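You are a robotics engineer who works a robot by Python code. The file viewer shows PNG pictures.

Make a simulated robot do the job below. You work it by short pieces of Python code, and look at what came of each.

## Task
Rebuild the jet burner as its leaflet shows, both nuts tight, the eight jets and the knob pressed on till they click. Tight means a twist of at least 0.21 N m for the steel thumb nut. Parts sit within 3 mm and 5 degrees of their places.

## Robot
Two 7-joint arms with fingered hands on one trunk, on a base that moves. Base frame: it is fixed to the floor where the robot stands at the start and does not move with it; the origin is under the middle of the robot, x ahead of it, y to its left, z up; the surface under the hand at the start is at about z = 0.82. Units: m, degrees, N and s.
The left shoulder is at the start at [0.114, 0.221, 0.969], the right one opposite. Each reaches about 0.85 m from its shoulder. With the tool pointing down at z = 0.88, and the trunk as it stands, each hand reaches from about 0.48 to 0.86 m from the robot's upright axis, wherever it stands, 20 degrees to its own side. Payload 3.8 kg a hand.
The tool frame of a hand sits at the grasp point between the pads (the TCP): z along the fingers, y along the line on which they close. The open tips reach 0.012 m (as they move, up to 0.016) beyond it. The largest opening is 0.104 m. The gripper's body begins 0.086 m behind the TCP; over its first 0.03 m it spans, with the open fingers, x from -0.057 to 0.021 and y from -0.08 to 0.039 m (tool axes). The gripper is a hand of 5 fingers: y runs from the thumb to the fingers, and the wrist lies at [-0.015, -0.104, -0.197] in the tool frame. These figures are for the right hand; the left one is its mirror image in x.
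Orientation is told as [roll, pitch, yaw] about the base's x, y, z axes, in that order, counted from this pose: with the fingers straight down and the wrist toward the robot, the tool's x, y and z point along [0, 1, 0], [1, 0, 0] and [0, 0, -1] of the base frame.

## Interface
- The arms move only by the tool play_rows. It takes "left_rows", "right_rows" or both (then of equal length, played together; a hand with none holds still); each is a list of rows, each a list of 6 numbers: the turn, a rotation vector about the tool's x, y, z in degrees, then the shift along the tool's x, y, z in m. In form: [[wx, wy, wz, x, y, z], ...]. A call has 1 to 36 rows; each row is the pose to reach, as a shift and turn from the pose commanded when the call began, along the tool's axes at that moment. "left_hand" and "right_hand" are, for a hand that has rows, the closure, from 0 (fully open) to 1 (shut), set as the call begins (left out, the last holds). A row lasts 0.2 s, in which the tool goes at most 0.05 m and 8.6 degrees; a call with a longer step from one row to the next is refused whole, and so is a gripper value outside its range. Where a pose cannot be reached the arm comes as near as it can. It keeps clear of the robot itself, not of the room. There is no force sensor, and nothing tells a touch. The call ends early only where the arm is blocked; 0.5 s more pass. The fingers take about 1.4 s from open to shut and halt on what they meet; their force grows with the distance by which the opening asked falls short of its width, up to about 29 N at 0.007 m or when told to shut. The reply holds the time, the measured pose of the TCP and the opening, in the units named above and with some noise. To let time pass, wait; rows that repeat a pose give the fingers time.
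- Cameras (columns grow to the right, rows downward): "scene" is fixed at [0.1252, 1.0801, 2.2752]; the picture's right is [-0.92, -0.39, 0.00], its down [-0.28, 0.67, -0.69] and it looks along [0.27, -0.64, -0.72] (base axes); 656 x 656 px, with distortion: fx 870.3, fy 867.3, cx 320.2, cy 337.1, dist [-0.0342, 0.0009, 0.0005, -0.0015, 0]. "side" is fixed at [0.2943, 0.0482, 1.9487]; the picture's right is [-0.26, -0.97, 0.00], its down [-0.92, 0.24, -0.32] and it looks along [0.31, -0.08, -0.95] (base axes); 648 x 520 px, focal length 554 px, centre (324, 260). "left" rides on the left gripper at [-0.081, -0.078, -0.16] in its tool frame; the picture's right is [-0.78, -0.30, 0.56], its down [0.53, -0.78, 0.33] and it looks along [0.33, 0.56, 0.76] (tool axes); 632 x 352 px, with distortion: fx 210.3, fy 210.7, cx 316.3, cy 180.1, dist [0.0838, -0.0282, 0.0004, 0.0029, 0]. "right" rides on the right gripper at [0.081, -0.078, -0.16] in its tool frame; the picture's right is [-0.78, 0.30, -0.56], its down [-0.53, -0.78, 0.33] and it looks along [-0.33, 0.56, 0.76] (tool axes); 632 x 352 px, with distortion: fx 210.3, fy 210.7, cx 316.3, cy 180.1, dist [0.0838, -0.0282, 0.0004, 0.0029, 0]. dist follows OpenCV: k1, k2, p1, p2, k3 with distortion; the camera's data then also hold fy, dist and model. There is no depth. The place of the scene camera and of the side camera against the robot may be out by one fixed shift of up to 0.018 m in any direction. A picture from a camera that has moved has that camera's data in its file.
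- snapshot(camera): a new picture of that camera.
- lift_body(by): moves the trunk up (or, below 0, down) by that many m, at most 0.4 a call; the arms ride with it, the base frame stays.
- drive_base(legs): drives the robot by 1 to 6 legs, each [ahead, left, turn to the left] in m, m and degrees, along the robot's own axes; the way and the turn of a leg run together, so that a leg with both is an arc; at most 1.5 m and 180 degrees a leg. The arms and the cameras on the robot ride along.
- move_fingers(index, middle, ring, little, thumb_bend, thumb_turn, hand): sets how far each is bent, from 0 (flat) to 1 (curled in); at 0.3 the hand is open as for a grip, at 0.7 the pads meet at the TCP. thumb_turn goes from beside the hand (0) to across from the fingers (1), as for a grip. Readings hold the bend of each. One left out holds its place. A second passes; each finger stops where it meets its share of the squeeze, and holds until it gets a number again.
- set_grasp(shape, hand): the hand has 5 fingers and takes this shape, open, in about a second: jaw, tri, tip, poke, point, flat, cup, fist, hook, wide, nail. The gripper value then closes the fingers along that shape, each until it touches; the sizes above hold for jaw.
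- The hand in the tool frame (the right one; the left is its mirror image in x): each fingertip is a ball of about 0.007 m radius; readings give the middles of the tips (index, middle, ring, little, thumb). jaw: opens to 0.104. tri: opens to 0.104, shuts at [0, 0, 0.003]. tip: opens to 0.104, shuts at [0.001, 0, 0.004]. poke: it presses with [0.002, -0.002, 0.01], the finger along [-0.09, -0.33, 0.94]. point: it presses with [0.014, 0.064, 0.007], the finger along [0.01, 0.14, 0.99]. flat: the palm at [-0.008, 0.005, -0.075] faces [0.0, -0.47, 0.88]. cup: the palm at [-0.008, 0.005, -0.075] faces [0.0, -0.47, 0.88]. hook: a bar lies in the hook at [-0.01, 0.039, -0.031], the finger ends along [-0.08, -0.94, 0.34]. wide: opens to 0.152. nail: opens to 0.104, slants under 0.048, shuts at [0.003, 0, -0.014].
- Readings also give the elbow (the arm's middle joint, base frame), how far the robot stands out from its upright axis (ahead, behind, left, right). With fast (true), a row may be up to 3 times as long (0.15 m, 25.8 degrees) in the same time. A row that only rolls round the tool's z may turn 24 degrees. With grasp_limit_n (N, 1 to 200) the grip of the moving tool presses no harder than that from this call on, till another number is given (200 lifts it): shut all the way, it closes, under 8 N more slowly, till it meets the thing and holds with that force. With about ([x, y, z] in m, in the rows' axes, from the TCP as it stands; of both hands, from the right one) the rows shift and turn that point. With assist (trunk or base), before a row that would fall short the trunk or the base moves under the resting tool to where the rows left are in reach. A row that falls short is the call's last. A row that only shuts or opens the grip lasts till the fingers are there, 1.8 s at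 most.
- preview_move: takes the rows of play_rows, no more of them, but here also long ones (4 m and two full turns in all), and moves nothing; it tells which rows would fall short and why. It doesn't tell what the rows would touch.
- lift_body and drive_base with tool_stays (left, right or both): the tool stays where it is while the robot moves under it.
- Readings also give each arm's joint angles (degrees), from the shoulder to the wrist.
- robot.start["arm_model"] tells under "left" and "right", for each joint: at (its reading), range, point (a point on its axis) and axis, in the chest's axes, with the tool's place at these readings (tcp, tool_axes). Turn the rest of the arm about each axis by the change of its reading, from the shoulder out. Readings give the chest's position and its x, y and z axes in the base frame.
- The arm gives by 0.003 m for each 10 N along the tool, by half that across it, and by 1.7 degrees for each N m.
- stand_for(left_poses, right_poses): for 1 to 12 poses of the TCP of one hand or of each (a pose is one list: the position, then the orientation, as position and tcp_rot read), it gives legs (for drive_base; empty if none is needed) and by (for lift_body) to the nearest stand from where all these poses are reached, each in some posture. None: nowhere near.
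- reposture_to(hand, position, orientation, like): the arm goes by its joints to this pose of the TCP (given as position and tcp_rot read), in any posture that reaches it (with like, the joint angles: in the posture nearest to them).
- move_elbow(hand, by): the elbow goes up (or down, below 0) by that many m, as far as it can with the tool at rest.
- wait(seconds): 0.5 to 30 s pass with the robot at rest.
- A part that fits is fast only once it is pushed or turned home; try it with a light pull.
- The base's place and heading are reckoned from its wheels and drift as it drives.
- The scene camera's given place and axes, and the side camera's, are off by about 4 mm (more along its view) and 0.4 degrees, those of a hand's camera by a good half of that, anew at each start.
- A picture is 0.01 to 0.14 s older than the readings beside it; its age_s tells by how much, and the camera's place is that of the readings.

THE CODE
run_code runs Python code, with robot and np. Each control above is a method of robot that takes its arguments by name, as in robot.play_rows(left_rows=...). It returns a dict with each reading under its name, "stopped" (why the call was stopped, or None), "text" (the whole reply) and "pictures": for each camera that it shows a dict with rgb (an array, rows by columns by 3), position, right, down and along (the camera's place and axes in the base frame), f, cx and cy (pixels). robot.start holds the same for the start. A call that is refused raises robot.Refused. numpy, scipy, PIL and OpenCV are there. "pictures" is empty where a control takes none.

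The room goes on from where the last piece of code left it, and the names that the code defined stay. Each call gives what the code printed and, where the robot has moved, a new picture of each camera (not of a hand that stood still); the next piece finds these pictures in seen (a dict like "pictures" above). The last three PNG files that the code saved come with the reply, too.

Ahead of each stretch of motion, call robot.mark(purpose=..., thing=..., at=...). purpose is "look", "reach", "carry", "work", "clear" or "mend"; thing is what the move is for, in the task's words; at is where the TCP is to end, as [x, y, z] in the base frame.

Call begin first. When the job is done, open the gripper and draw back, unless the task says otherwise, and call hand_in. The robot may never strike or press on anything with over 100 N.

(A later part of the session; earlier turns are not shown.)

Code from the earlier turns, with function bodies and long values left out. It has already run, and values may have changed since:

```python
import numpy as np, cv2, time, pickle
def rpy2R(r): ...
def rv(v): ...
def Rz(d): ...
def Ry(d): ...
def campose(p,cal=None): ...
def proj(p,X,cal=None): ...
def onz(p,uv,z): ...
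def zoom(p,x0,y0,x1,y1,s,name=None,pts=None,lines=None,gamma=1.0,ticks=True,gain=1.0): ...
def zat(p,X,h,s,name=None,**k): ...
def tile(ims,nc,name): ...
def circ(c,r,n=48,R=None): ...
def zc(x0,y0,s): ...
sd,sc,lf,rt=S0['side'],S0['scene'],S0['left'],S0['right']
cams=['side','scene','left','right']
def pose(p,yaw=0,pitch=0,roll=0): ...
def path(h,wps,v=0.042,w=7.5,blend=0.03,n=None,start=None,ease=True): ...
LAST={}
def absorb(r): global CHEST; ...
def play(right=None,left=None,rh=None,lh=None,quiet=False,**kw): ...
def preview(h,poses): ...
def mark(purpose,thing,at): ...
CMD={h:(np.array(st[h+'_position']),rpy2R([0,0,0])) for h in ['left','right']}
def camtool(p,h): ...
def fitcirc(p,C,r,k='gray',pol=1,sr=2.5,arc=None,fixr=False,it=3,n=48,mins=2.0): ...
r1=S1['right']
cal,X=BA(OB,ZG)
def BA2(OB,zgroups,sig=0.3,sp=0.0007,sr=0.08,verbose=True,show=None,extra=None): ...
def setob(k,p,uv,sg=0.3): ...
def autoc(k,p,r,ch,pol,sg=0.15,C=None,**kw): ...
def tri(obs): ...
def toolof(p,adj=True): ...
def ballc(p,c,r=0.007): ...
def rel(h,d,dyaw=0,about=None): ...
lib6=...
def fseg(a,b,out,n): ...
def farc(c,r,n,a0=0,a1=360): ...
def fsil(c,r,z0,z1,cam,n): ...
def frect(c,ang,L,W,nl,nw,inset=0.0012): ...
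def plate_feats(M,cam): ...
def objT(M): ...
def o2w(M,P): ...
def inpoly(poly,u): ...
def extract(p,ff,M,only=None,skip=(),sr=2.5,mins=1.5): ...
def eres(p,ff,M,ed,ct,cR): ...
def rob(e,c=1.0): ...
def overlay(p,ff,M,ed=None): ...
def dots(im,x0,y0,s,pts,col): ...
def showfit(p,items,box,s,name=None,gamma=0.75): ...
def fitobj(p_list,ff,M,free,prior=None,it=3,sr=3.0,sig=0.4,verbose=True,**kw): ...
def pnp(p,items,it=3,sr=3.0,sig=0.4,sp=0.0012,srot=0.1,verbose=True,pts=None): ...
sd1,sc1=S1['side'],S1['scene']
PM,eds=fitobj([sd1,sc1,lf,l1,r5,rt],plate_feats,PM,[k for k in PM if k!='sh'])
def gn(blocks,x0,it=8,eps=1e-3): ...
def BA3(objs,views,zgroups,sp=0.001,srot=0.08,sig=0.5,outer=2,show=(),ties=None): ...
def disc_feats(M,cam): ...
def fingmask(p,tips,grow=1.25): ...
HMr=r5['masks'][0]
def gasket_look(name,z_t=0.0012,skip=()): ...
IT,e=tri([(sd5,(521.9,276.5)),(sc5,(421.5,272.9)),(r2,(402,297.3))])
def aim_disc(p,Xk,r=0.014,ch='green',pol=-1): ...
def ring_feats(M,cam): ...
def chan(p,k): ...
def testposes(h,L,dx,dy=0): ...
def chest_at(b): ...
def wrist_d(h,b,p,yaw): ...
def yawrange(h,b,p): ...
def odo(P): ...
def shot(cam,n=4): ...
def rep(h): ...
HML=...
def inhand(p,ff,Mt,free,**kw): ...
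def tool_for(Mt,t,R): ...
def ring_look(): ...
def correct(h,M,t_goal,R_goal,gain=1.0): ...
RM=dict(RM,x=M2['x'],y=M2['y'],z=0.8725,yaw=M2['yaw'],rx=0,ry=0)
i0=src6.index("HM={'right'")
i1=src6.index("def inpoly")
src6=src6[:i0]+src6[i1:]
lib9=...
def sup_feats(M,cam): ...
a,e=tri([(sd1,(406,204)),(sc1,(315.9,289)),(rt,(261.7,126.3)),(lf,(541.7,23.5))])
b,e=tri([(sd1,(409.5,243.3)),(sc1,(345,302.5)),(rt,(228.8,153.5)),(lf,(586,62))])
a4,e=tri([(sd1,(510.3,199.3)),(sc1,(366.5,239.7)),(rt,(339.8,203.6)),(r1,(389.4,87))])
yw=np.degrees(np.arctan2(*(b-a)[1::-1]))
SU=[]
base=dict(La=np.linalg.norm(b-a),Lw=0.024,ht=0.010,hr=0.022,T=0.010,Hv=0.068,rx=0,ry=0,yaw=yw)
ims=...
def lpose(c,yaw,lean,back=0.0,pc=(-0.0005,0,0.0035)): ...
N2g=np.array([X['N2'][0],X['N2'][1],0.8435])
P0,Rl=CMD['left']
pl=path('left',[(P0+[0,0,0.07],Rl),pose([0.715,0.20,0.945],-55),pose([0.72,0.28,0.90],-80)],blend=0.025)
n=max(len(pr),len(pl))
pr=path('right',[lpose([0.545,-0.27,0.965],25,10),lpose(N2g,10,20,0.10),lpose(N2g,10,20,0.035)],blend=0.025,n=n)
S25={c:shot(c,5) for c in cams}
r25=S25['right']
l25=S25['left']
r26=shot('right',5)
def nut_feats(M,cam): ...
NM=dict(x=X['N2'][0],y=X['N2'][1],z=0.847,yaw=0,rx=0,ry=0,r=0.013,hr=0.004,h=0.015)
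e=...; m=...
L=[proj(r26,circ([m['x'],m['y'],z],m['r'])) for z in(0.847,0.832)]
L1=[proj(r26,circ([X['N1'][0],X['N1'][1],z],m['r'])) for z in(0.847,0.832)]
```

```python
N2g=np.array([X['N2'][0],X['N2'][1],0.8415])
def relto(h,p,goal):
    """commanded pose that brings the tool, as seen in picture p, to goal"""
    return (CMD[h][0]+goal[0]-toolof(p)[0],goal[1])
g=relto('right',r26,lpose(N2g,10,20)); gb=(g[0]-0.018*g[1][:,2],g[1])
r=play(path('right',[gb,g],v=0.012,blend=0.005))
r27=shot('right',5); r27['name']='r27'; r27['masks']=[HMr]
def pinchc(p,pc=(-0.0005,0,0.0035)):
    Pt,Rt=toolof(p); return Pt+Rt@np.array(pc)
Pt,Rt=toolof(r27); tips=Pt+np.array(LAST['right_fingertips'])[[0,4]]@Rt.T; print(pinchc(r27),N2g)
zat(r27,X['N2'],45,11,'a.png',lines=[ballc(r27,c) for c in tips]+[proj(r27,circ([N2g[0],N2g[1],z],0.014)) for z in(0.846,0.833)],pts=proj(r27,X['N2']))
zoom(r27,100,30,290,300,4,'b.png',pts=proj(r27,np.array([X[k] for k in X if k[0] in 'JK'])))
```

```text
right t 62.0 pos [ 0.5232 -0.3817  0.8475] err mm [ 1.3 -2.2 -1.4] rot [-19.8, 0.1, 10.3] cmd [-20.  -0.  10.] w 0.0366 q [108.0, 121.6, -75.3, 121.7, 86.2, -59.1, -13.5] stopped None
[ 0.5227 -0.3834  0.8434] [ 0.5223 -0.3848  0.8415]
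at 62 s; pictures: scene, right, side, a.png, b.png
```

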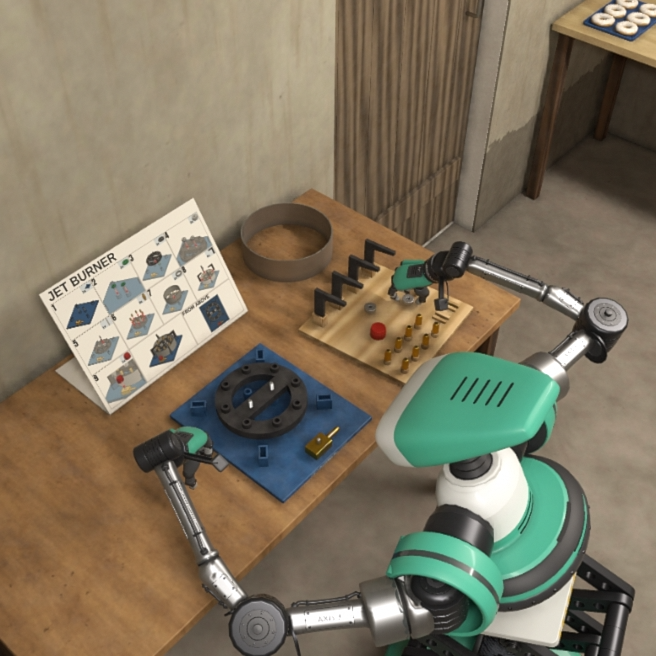

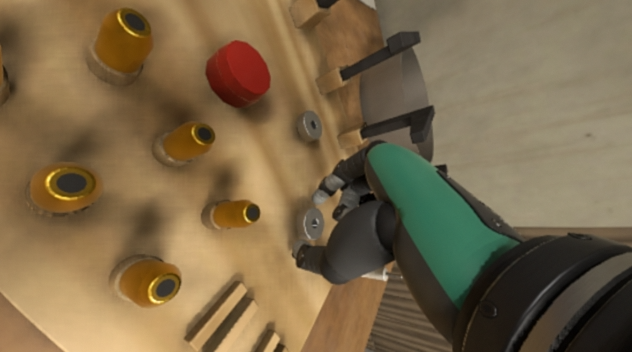

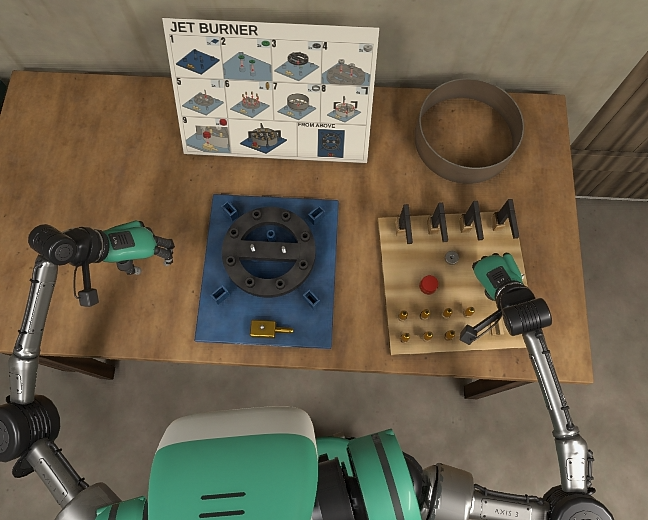

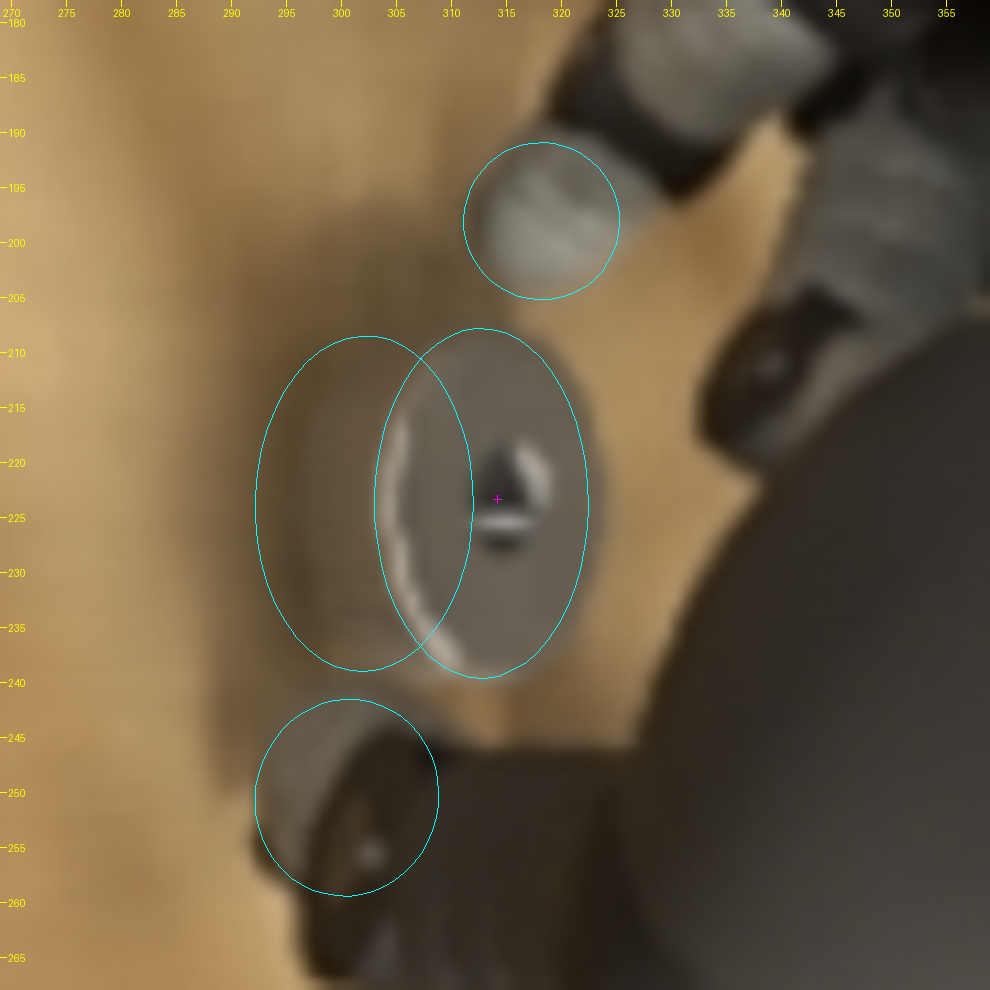

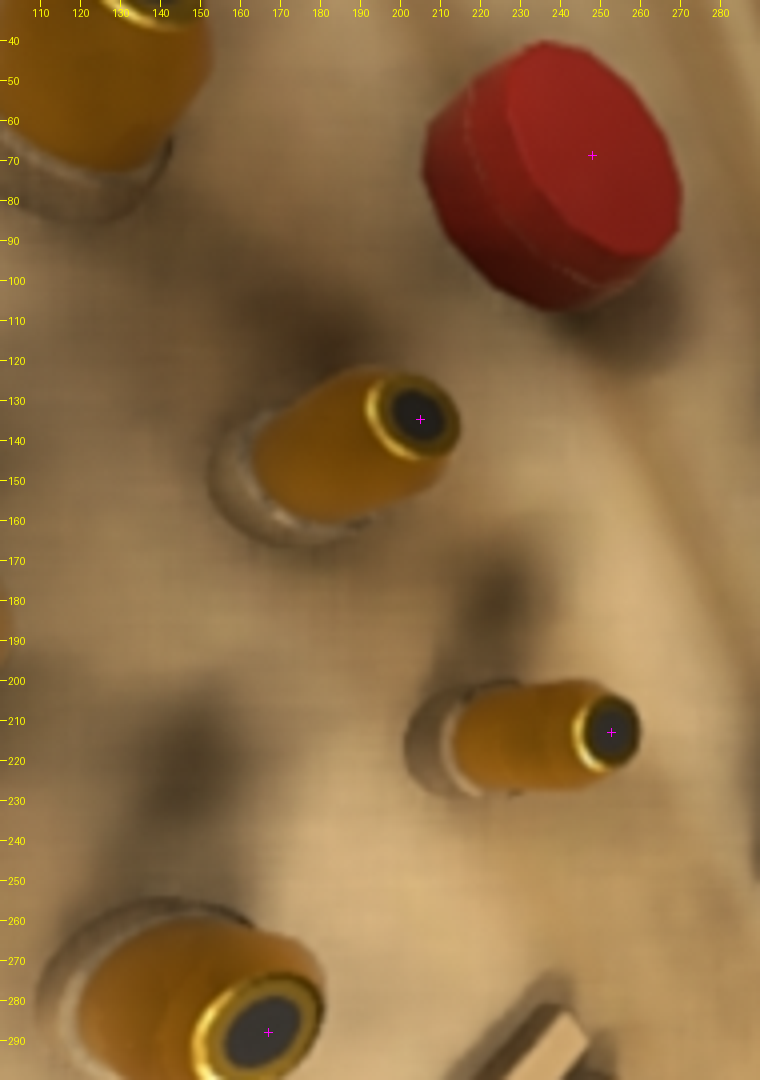

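```python
g=rel('right',[-0.0002,-0.0009,-0.0007])
r=play([g]); r=play([g],rh=1.0,grasp_limit_n=15); print(LAST['right_fingertips'])
r28=shot('right',5); r28['name']='r28'; r28['masks']=[HMr]
Pt,Rt=toolof(r28); tips=Pt+np.array(LAST['right_fingertips'])[[0,4]]@Rt.T; print(pinchc(r28),N2g,tips)
zat(r28,X['N2'],45,11,'a.png',lines=[ballc(r28,c) for c in tips]+[proj(r28,circ([N2g[0],N2g[1],z],0.014)) for z in(0.847,0.838)],pts=proj(r28,X['N2']))
```

```text
right t 62.5 pos [ 0.5238 -0.3831  0.8467] err mm [ 2.1 -2.7 -1.5] rot [-19.8, 0.0, 10.3] cmd [-20.  -0.  10.] w 0.0366 q [108.0, 121.8, -75.4, 121.8, 86.3, -59.0, -13.6] stopped None
right t 63.6 pos [ 0.5239 -0.383   0.8466] err mm [ 2.2 -2.6 -1.6] rot [-19.8, 0.1, 10.3] cmd [-20.  -0.  10.] w 0.0259 q [108.0, 121.8, -75.4, 121.8, 86.3, -59.0, -13.6] stopped None
[[0.0, 0.0168, 0.0027], [-0.0084, -0.0041, -0.0495], [-0.0249, -0.007, -0.0568], [-0.0363, -0.0075, -0.0624], [-0.0003, -0.0203, 0.0037]]
[ 0.5223 -0.3856  0.8422] [ 0.5223 -0.3848  0.8415] [[ 0.5387 -0.3819  0.8428]
 [ 0.5023 -0.3891  0.842 ]]
at 64 s; pictures: scene, right, side, a.png
```

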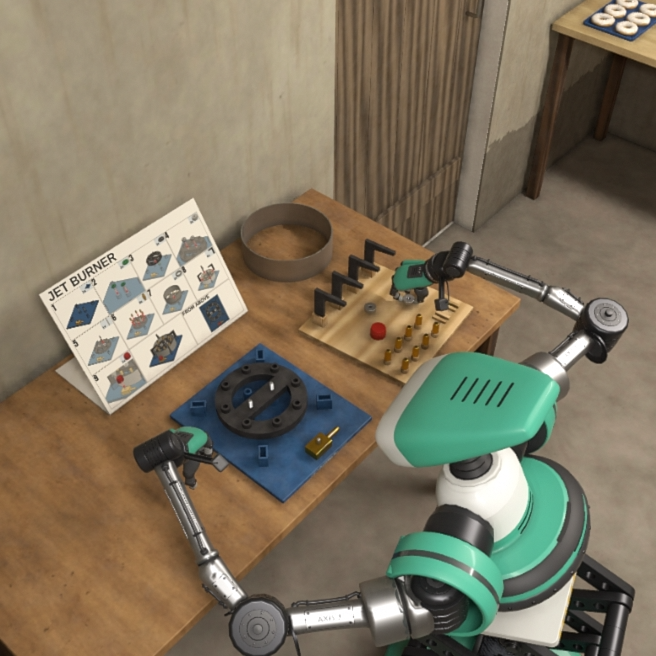

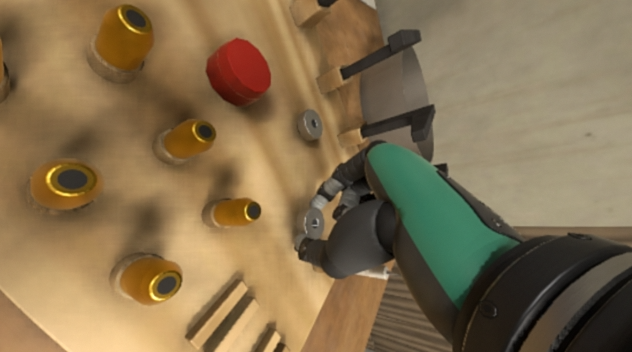

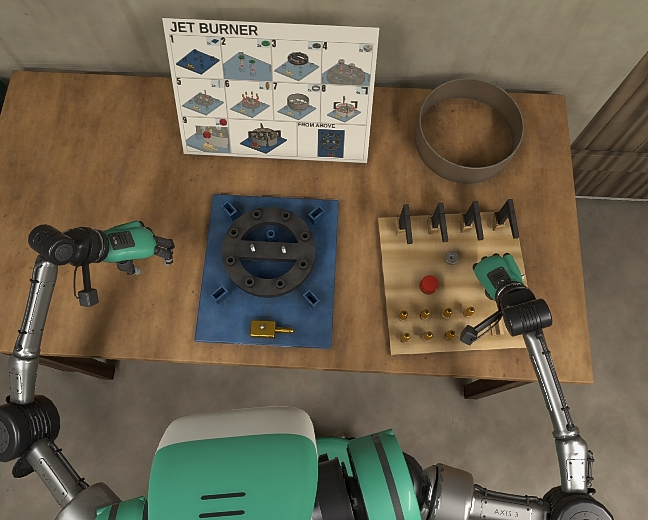

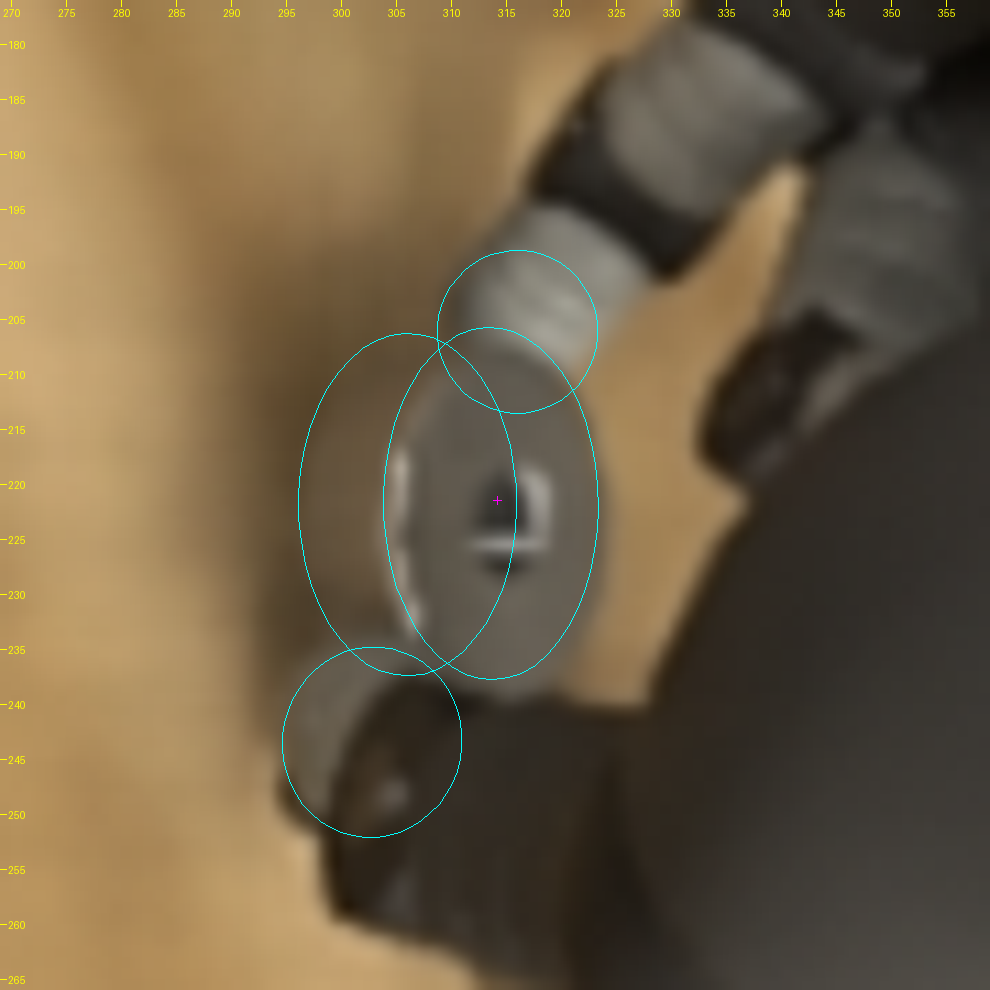

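```python
top=onz(r28,np.array([314.5,223.2]),0.847); Pt,Rt=toolof(r28)
NH=dict(NM,r=0.014,t_=Rt.T@(top-Pt),R_=(rpy2R([0,0,10])@Ry(-20)).T); print(NH['t_'])
SLw=o2w(PM,[0,PM['sy'],0.061]); SRw=o2w(PM,[0,-PM['sy'],0.061])
P0,Rc=CMD['right']; zt=Rc[:,2]
wp=[(P0+[0,0,0.012],Rc),(P0+[0,0,0.012]-0.07*zt,Rc),tool_for(NH,[0.57,-0.19,0.965],Rz(20)),tool_for(NH,[SRw[0],SRw[1],0.945],Rz(40)),tool_for(NH,[SRw[0],SRw[1],0.915],Rz(40))]
pr=path('right',wp,blend=0.02); print(len(pr),preview('right',pr))
print(preview('right',[tool_for(NH,[SRw[0],SRw[1],0.90],Rz(a)) for a in range(40,-111,-15)]))
mark('carry','thumb nut',tool_for(NH,[SRw[0],SRw[1],0.89],Rz(40))[0])
r=play(pr); print(LAST['right_fingertips'])
PSK=dict(skip=['boss','stud','ign']); RSK=dict(only=['sock','otop','bar'])
def ringmask(p,extra=0.003):
    t=objT(RM)[0]; P=np.vstack([circ(t+[0,0,0.014],0.096+extra),circ(t-[0,0,0.018],0.096+extra)]); Pc=(P-campose(p)[0])@campose(p)[1]; P=P[Pc[:,2]>0.02]
    return cv2.convexHull(np.clip(proj(p,P),-3000,3000).astype(np.float32))[:,0]
_extract=extract
def extract(p,ff,M,xmask=None,**kw):
    if xmask is not None:
        p.setdefault('ch',{}); p=dict(p); p['masks']=list(p.get('masks',[]))+[m(p) if callable(m) else m for m in xmask]
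    return _extract(p,ff,M,**kw)
def locate(cam,n=4,masks=None,verbose=True,rsk=None):
    p=shot(cam,n); p['masks']=[HMr if cam=='right' else HML]+(masks or [])
    p['eds']=pnp(p,[(plate_feats,PM,dict(PSK,xmask=[ringmask])),(ring_feats,RM,rsk or RSK)],sp=0.0015,verbose=verbose); return p
r29=locate('right'); l29=locate('left'); print(toolof(r29)[0],CMD['right'][0])
Pt,Rt=toolof(r29); top=Pt+Rt@NH['t_']; print(top,SRw)
def nutlines(p,top): return [proj(p,circ(top+[0,0,z],r_)) for z,r_ in((0,0.014),(-0.009,0.014),(0,0.004))]
def studlines(p,S): return [proj(p,circ(S,0.003)),proj(p,np.array([S,S-[0,0,0.019]]))]
s=shot('scene',4)
tile([zat(r29,top,36,10,lines=nutlines(r29,top)+studlines(r29,SRw),gamma=0.7),zat(l29,top-[0,0,0.012],30,12,lines=nutlines(l29,top)+studlines(l29,SRw),gamma=0.7),zat(s,top,30,12,lines=nutlines(s,top)+studlines(s,SRw),gamma=0.7),showfit(r29,[(plate_feats,PM,r29['eds'][0]),(ring_feats,RM,r29['eds'][1])],(60,20,420,352),2)],2,'a.png')
```

```text
[-0.0024 -0.0009 -0.0009]
15 every row is in reach
right fingertips at the last pose, as now bent (base frame): [[0.703, 0.032, 0.909], [0.682, 0.022, 0.961], [0.69, 0.012, 0.974], [0.696, 0.006, 0.983], [0.679, 0.004, 0.909]]
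every row is in reach
right fingertips at the last pose, as now bent (base frame): [[0.69, 0.0, 0.894], [0.703, 0.019, 0.946], [0.691, 0.024, 0.959], [0.683, 0.027, 0.968], [0.696, 0.037, 0.894]]
right t 67.0 pos [0.6916 0.0182 0.9108] err mm [ 2.  -0.1 -2.5] rot [-19.8, 0.2, 50.2] cmd [-20.   0.  50.] w 0.0228 q [109.3, 53.3, -64.3, 113.0, 75.4, -78.0, 2.2] stopped None
[[0.0016, 0.0167, 0.0041], [-0.0086, -0.0018, -0.0593], [-0.0245, -0.0047, -0.065], [-0.0368, -0.006, -0.0696], [0.0009, -0.0195, 0.003]]
pnp right [ 0.16 -1.29 -0.07] [0.05 0.17 0.06] n 243 med 0.19
pnp left [ 0.51 -1.28 -0.03] [ 0.07 -0.07 -0.08] n 236 med 0.19
[0.69   0.0161 0.9102] [0.6896 0.0183 0.9133]
[0.6909 0.0142 0.9119] [0.6905 0.0164 0.8916]
at 67 s; pictures: scene, right, side, a.png
```

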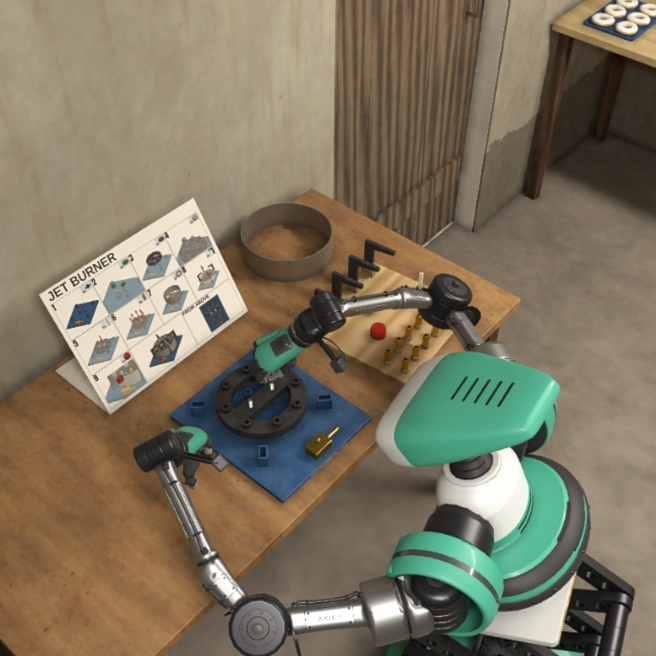

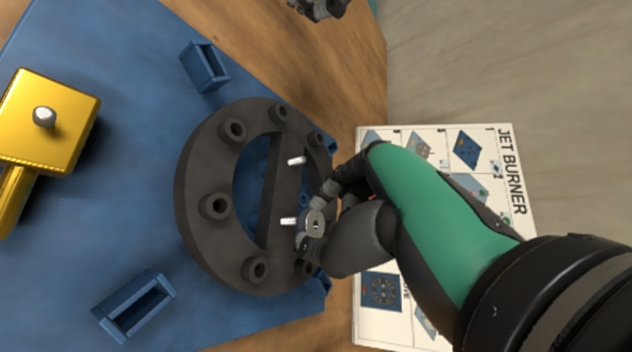

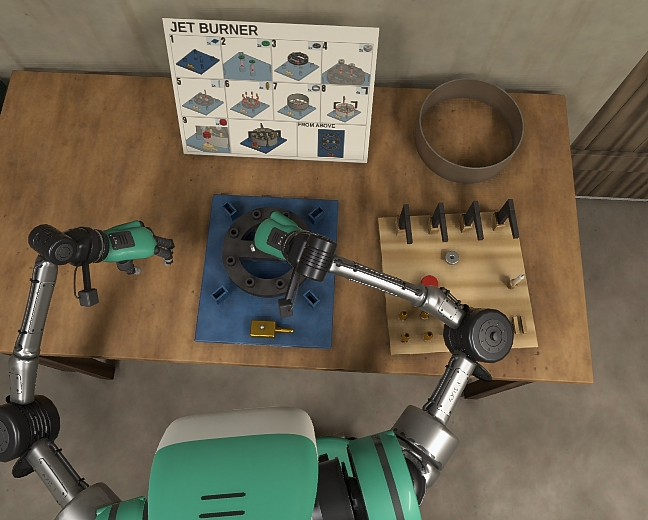

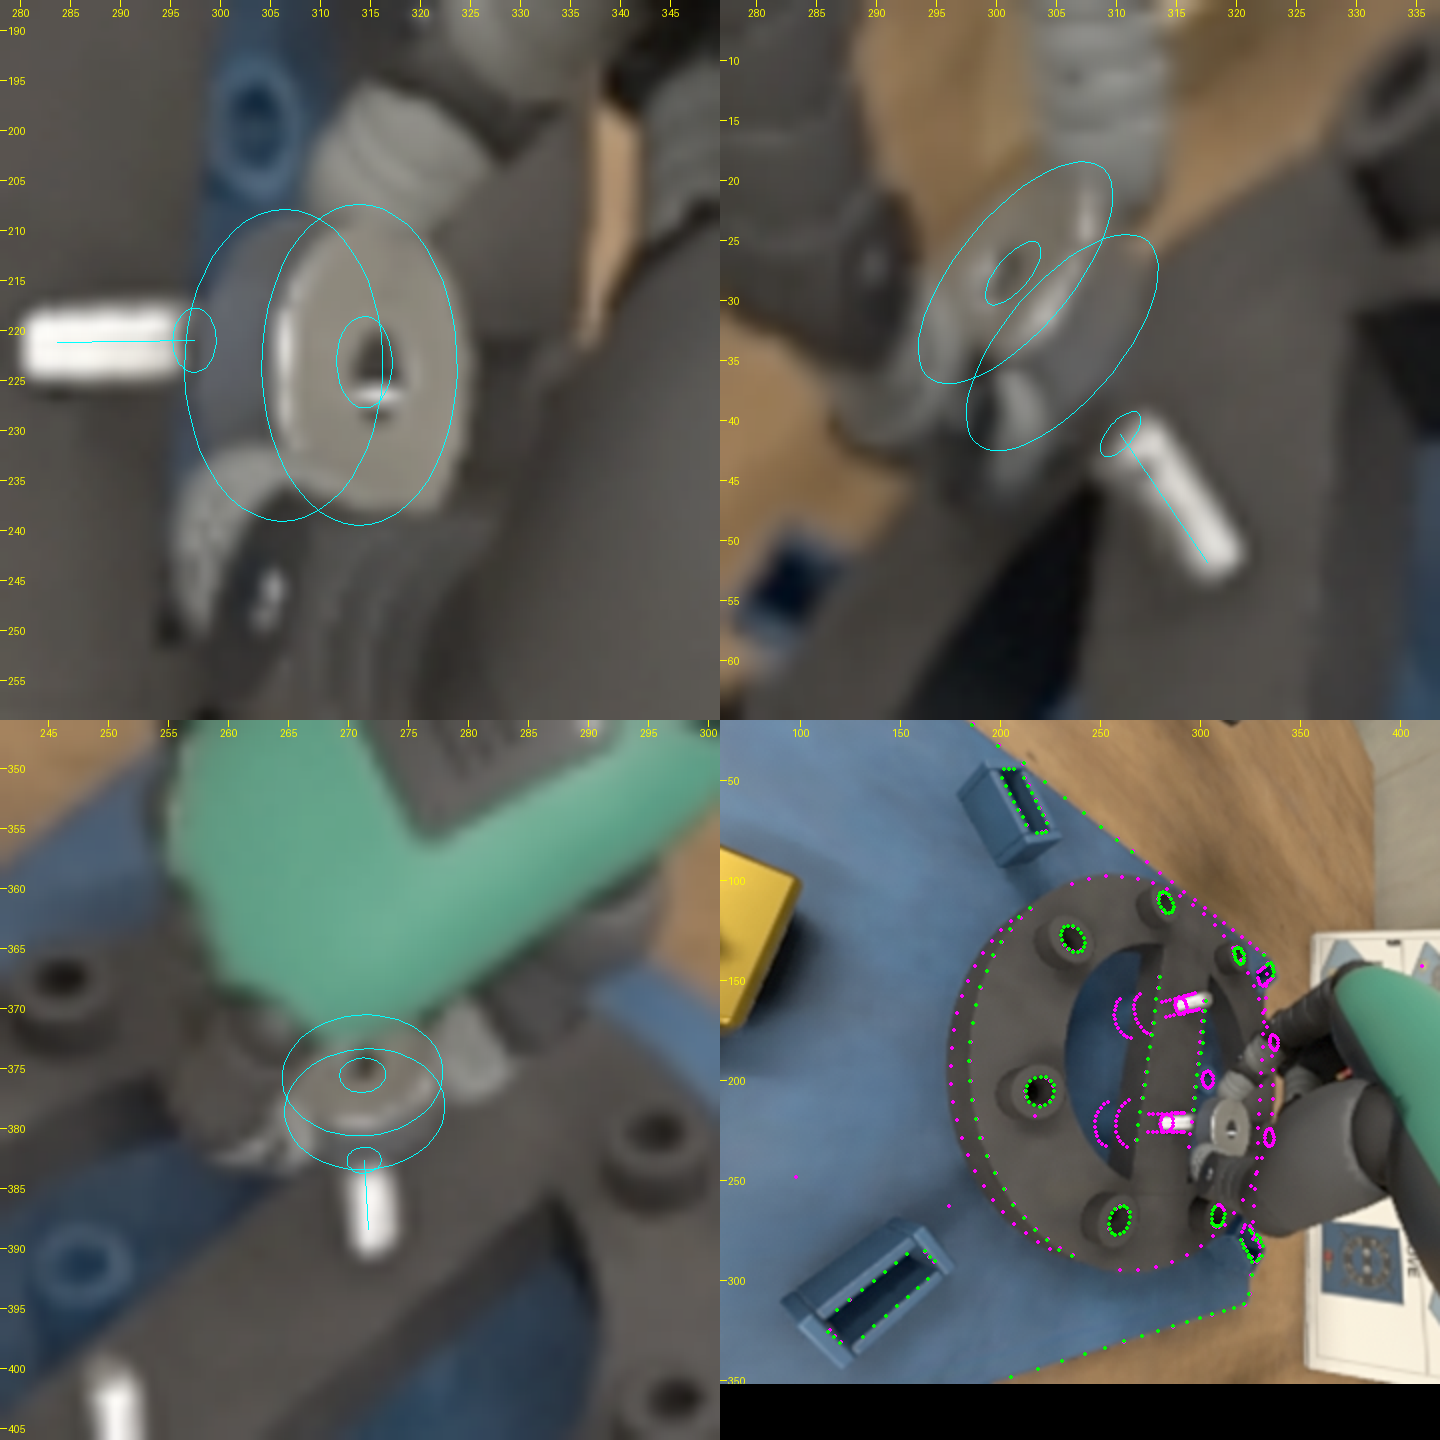

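```python
T3,e=tri([(r29,np.array([315.7,223.5])),(l29,np.array([301.3,27.3])),(s,np.array([271.5,375.0]))]); print(T3,e,SRw)
T2,e=tri([(r29,np.array([315.7,223.5])),(l29,np.array([301.3,27.3]))]); print(T2,e)
tile([zat(r29,T3,24,15,gamma=0.8),zat(r29,T3,24,15,lines=nutlines(r29,T3),gamma=0.8),zat(l29,T3-[0,0,0.008],18,20,gamma=0.8),zat(l29,T3-[0,0,0.008],18,20,lines=nutlines(l29,T3)+studlines(l29,SRw),gamma=0.8)],2,'a.png')
```

```text
[0.691  0.0139 0.9128] [-0.2918  0.0365 -0.3839 -0.2032 -0.2792  0.1847] [0.6905 0.0164 0.8916]
[0.6911 0.0139 0.9128] [-0.2818 -0.0332 -0.4102 -0.0936]
at 67 s; pictures: a.png
```

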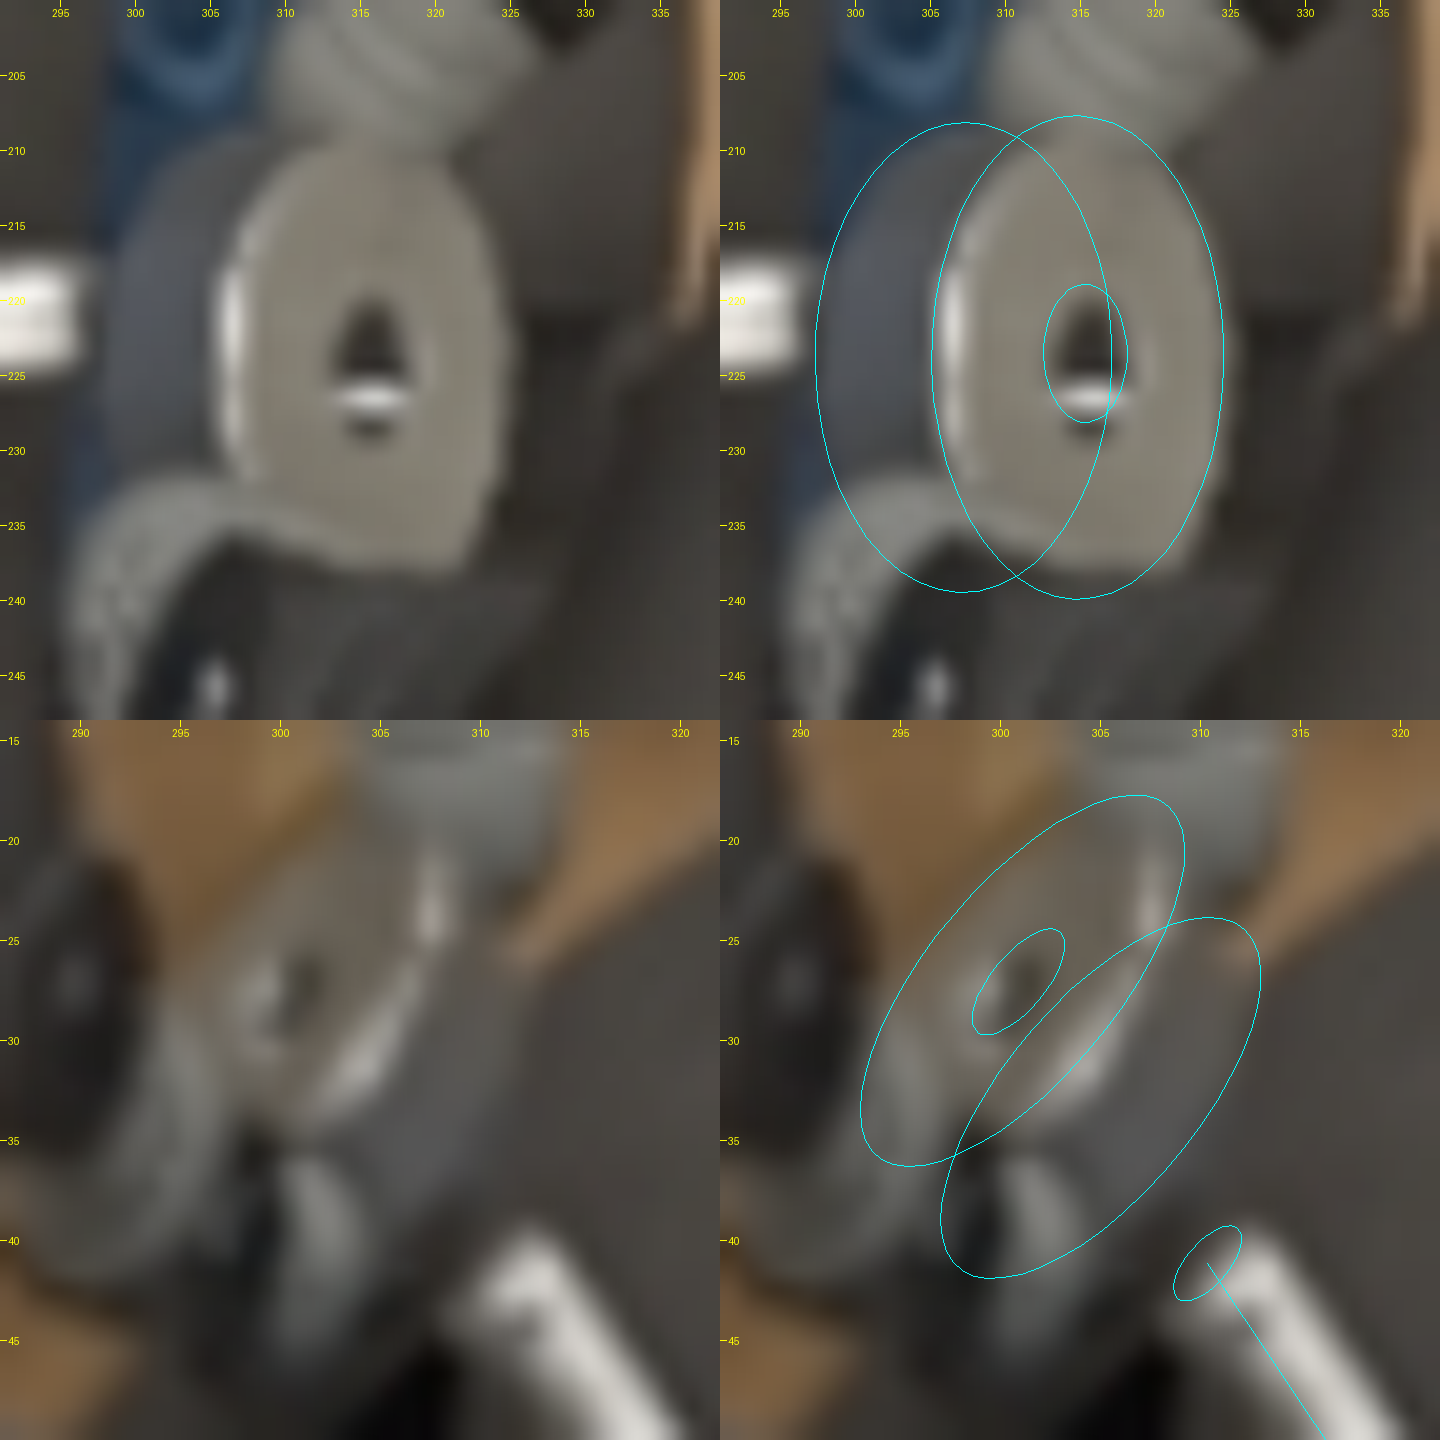

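```python
Pt,Rt=toolof(r29); NH['t_']=Rt.T@(T2-Pt)
d=np.array([SRw[0]-T2[0],SRw[1]-T2[1],0])*0.9
r=play([rel('right',d+[0,0,z]) for z in(-0.001,-0.004,-0.007,-0.0095,-0.0115)])
def nut_look(S,name='a.png',left=True):
    p=locate('right',verbose=False); l=locate('left',verbose=False); Pt,Rt=toolof(p); top=Pt+Rt@NH['t_']
    print('tool-cmd',np.round((Pt-CMD['right'][0])*1e3,1),'nut top',top,'off',np.round((top-S)*1e3,1))
    tile([zat(p,top,30,11,lines=nutlines(p,top)+studlines(p,S),gamma=0.7),zat(l,top-[0,0,0.008],22,15,lines=nutlines(l,top)+studlines(l,S),gamma=0.7)],2,name)
    return p,l,top
r30,l30,top=nut_look(SRw)
```

```text
right t 68.5 pos [0.6901 0.0202 0.9033] err mm [ 1.  -0.4  1.5] rot [-19.9, 0.0, 50.3] cmd [-20.   0.  50.] w 0.0229 q [108.2, 53.6, -64.7, 113.9, 74.2, -76.9, 2.8] stopped None
tool-cmd [ 0.6 -2.  -0.8] nut top [0.6908 0.0164 0.9035] off [ 0.3 -0.1 11.9]
at 68 s; pictures: scene, right, side, a.png
```

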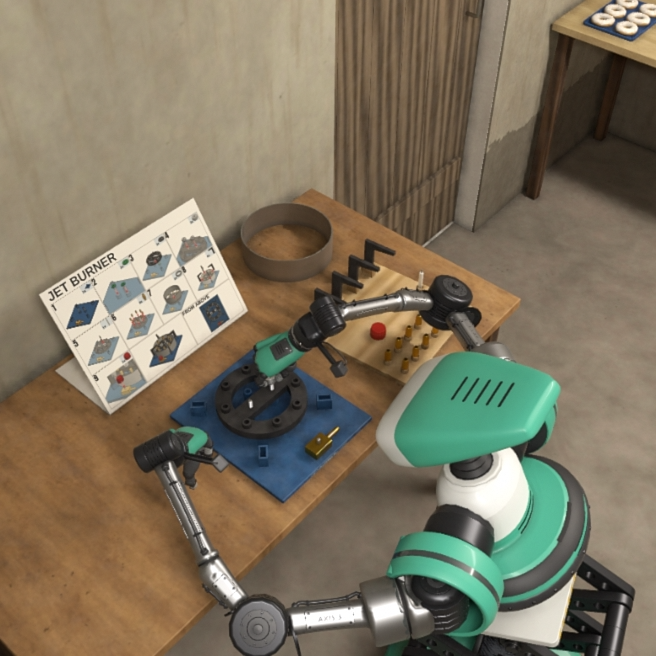

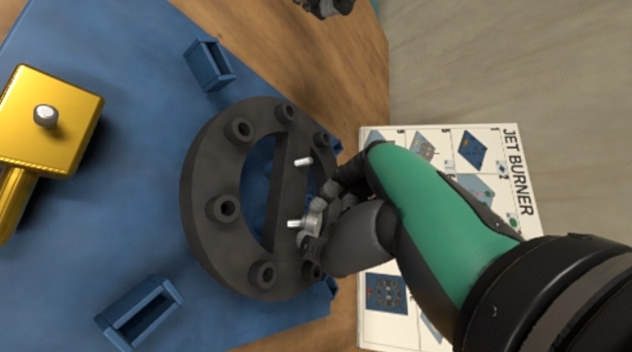

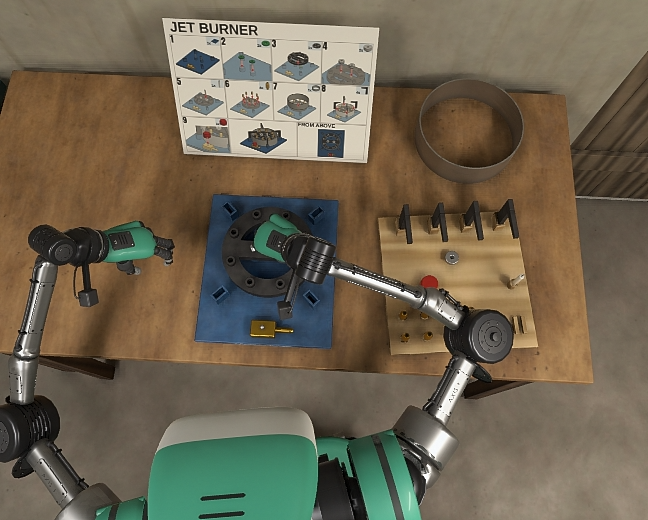

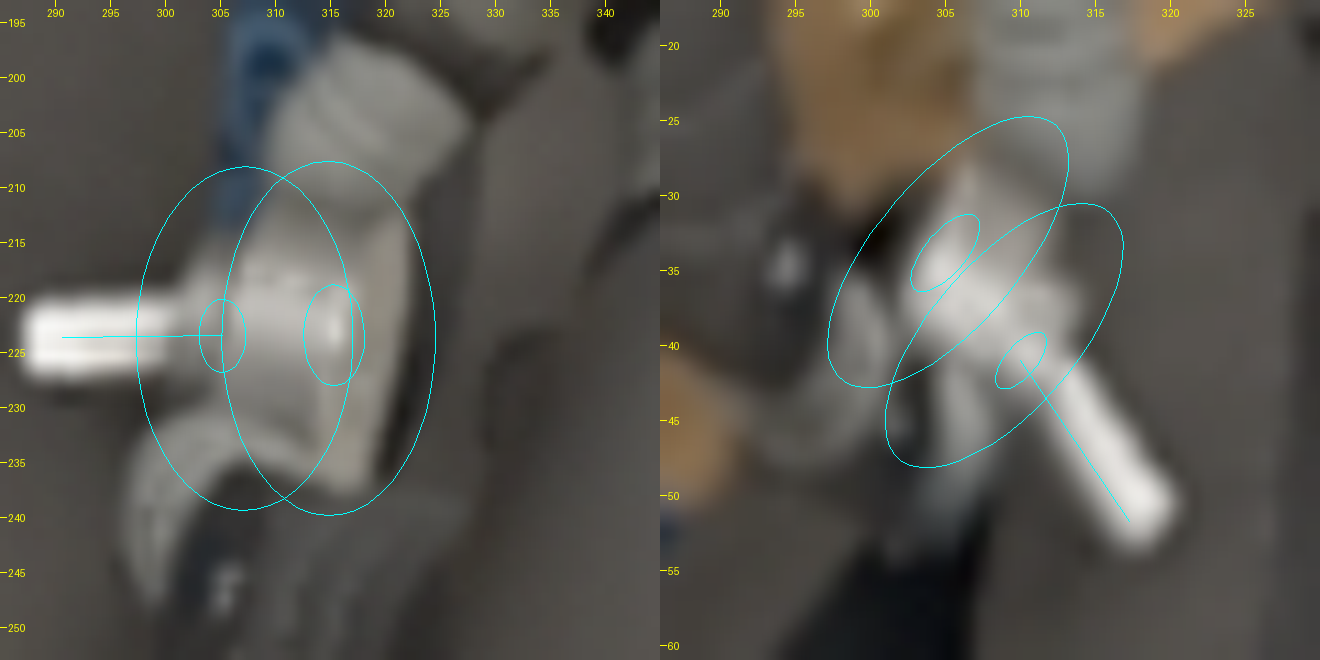

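```python
mark('mend','thumb nut',CMD['right'][0]+[0,0,0.025])
r=play([rel('right',[0,0,z]) for z in(0.004,0.013,0.024)]); print(LAST['right_fingertips'])
r31=locate('right',verbose=False); l31=locate('left',verbose=False); Pt,Rt=toolof(r31)
def nutwire(p,c,R,hr=0.007):
    return [proj(p,circ(c+R@np.array([0,0,z]),r_,R=R)) for z,r_ in((0.0045,0.014),(-0.0045,0.014),(-0.0105,hr),(0.0045,0.004))]
fc=Pt+Rt@NH['t_']-[0,0,0.0045]
ax=Rt[:,1]
ims=[zat(r31,fc,24,10,gamma=0.7),zat(l31,fc,20,12,gamma=0.7)]
for a in (25,32):
    R=rv(-np.sign(np.cross(ax,[0,0,1])@Rt[:,0])*ax*np.radians(a)); ims+=[zat(r31,fc,24,10,lines=nutwire(r31,fc,R),gamma=0.7),zat(l31,fc,20,12,lines=nutwire(l31,fc,R),gamma=0.7)]
tile(ims,2,'a.png')
```

```text
right t 69.5 pos [0.6912 0.018  0.9244] err mm [ 2.1 -2.6 -1.4] rot [-19.9, 0.1, 50.3] cmd [-20.   0.  50.] w 0.0208 q [110.2, 52.2, -63.2, 111.7, 76.2, -79.6, 1.7] stopped None
[[-0.0002, 0.0151, 0.004], [-0.0091, -0.0032, -0.0593], [-0.0245, -0.0047, -0.065], [-0.0368, -0.006, -0.0696], [0.0012, -0.0169, 0.0021]]
at 69 s; pictures: scene, right, side, a.png
```

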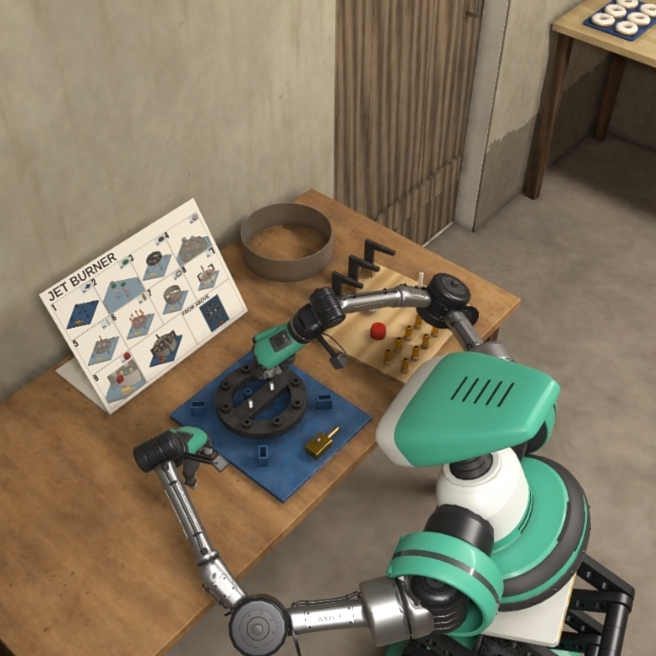

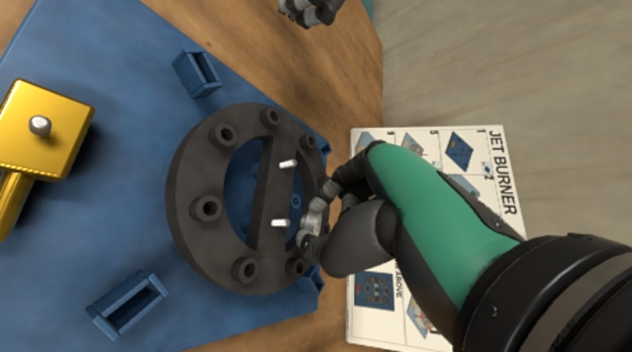

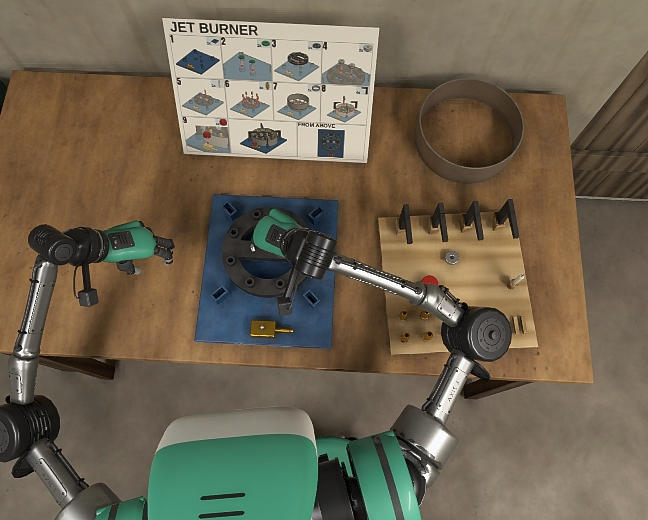

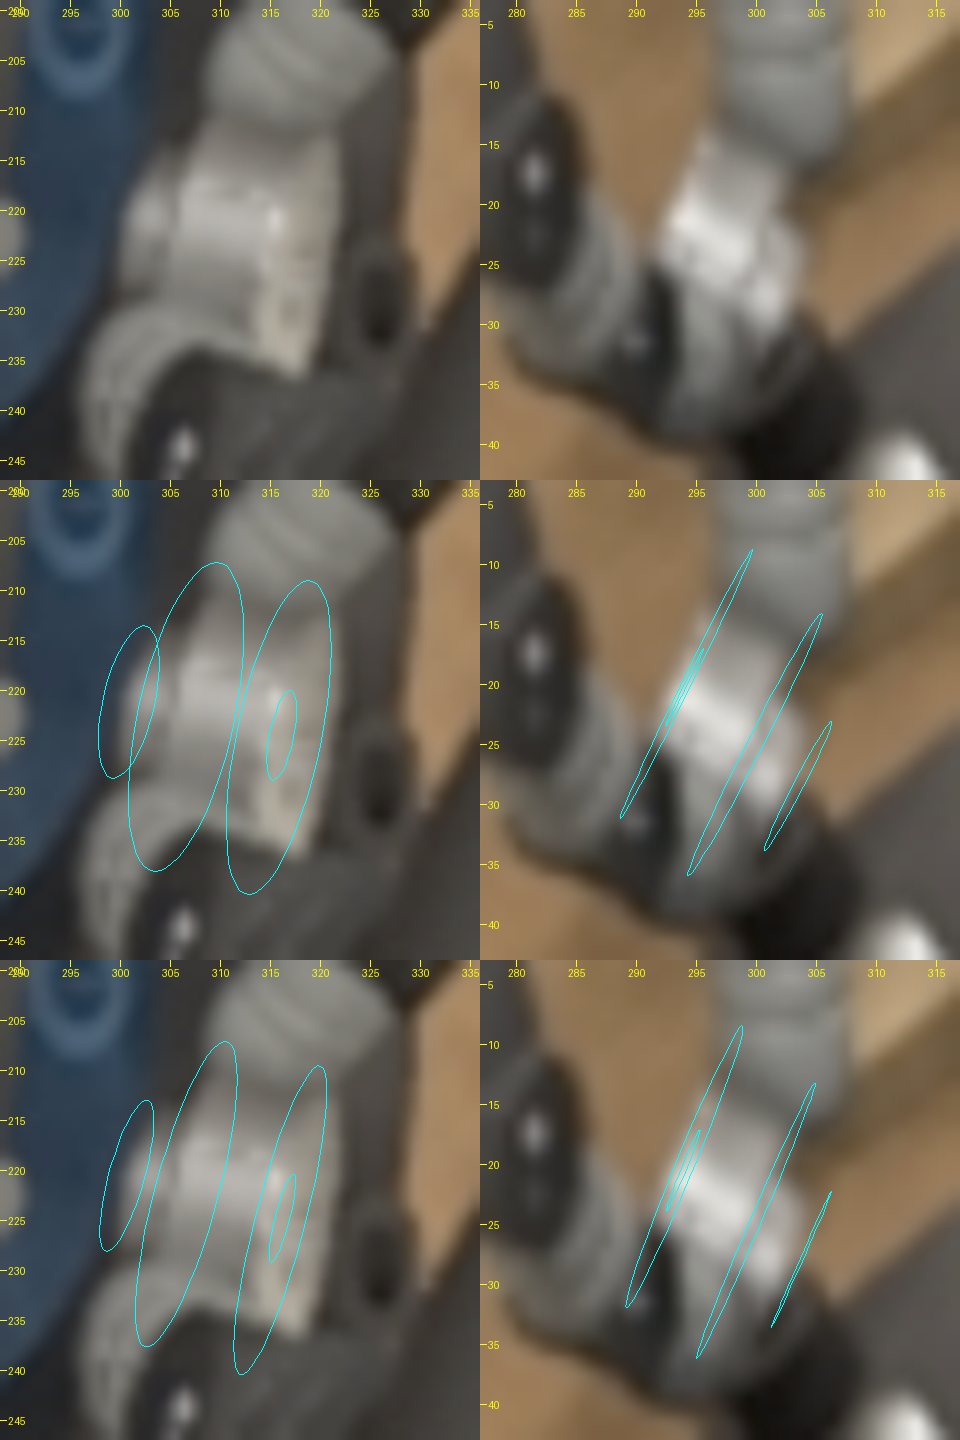

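```python
Pt,Rt=toolof(r31); fc_t=Rt.T@(fc+np.array([0.0003,-0.0003,0.0003])-Pt); print(fc_t)
spot=np.array([0.62,-0.128,0.8315])
def npose(c,yaw,lean): return lpose(c,yaw,lean,pc=fc_t)
bias=CMD['right'][0]-Pt; print(bias)
wp=[npose([0.655,-0.06,0.935],50,35),npose(spot+[0,0,0.06],50,48),npose(spot+[0,0,0.005],50,48)]
wp=[(p+bias*0.7,R) for p,R in wp]
pr=path('right',wp,blend=0.02); print(len(pr),preview('right',pr))
mark('mend','thumb nut',wp[-1][0])
r=play(pr); print(LAST['right_fingertips'])
r32=locate('right'); Pt,Rt=toolof(r32); fc=Pt+Rt@fc_t; print(fc)
s=shot('scene',3)
tile([zat(r32,fc,30,10,gamma=0.7),zat(r32,fc,30,10,lines=nutwire(r32,fc,np.eye(3),0.008),gamma=0.7)],2,'a.png')
```

```text
[-0.002  -0.001   0.0025]
[-0.0019  0.0035  0.0034]
8 right hand would fall short: row 6, 7, 8 (row 6: joint 4 at its end (1 is at the shoulder); short by 0.011 m and 1.0 degrees; the last pose is in reach with the trunk moved by 0.05 m; with assist the robot looks for a place from which the rows are in reach)
right fingertips at the last pose, as now bent (base frame): [[0.631, -0.112, 0.835], [0.588, -0.099, 0.884], [0.592, -0.104, 0.9], [0.594, -0.109, 0.912], [0.608, -0.135, 0.835]]
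right t 71.1 pos [ 0.6228 -0.1208  0.8802] err mm [ 5.9  2.  41.1] rot [-46.7, 0.3, 50.1] cmd [-48.   0.  50.] w 0.0208 q [98.5, 92.6, -62.9, 143.8, 57.7, -60.3, -4.9] stopped None
[[0.0001, 0.0148, 0.0031], [-0.0091, -0.0032, -0.0593], [-0.0245, -0.0047, -0.065], [-0.0368, -0.006, -0.0696], [0.0012, -0.0169, 0.0021]]
pnp right [ 1.33 -0.37 -0.77] [ 0.05  0.08 -0.07] n 151 med 0.27
[ 0.6238 -0.1249  0.8792]
at 71 s; pictures: scene, right, side, a.png
```

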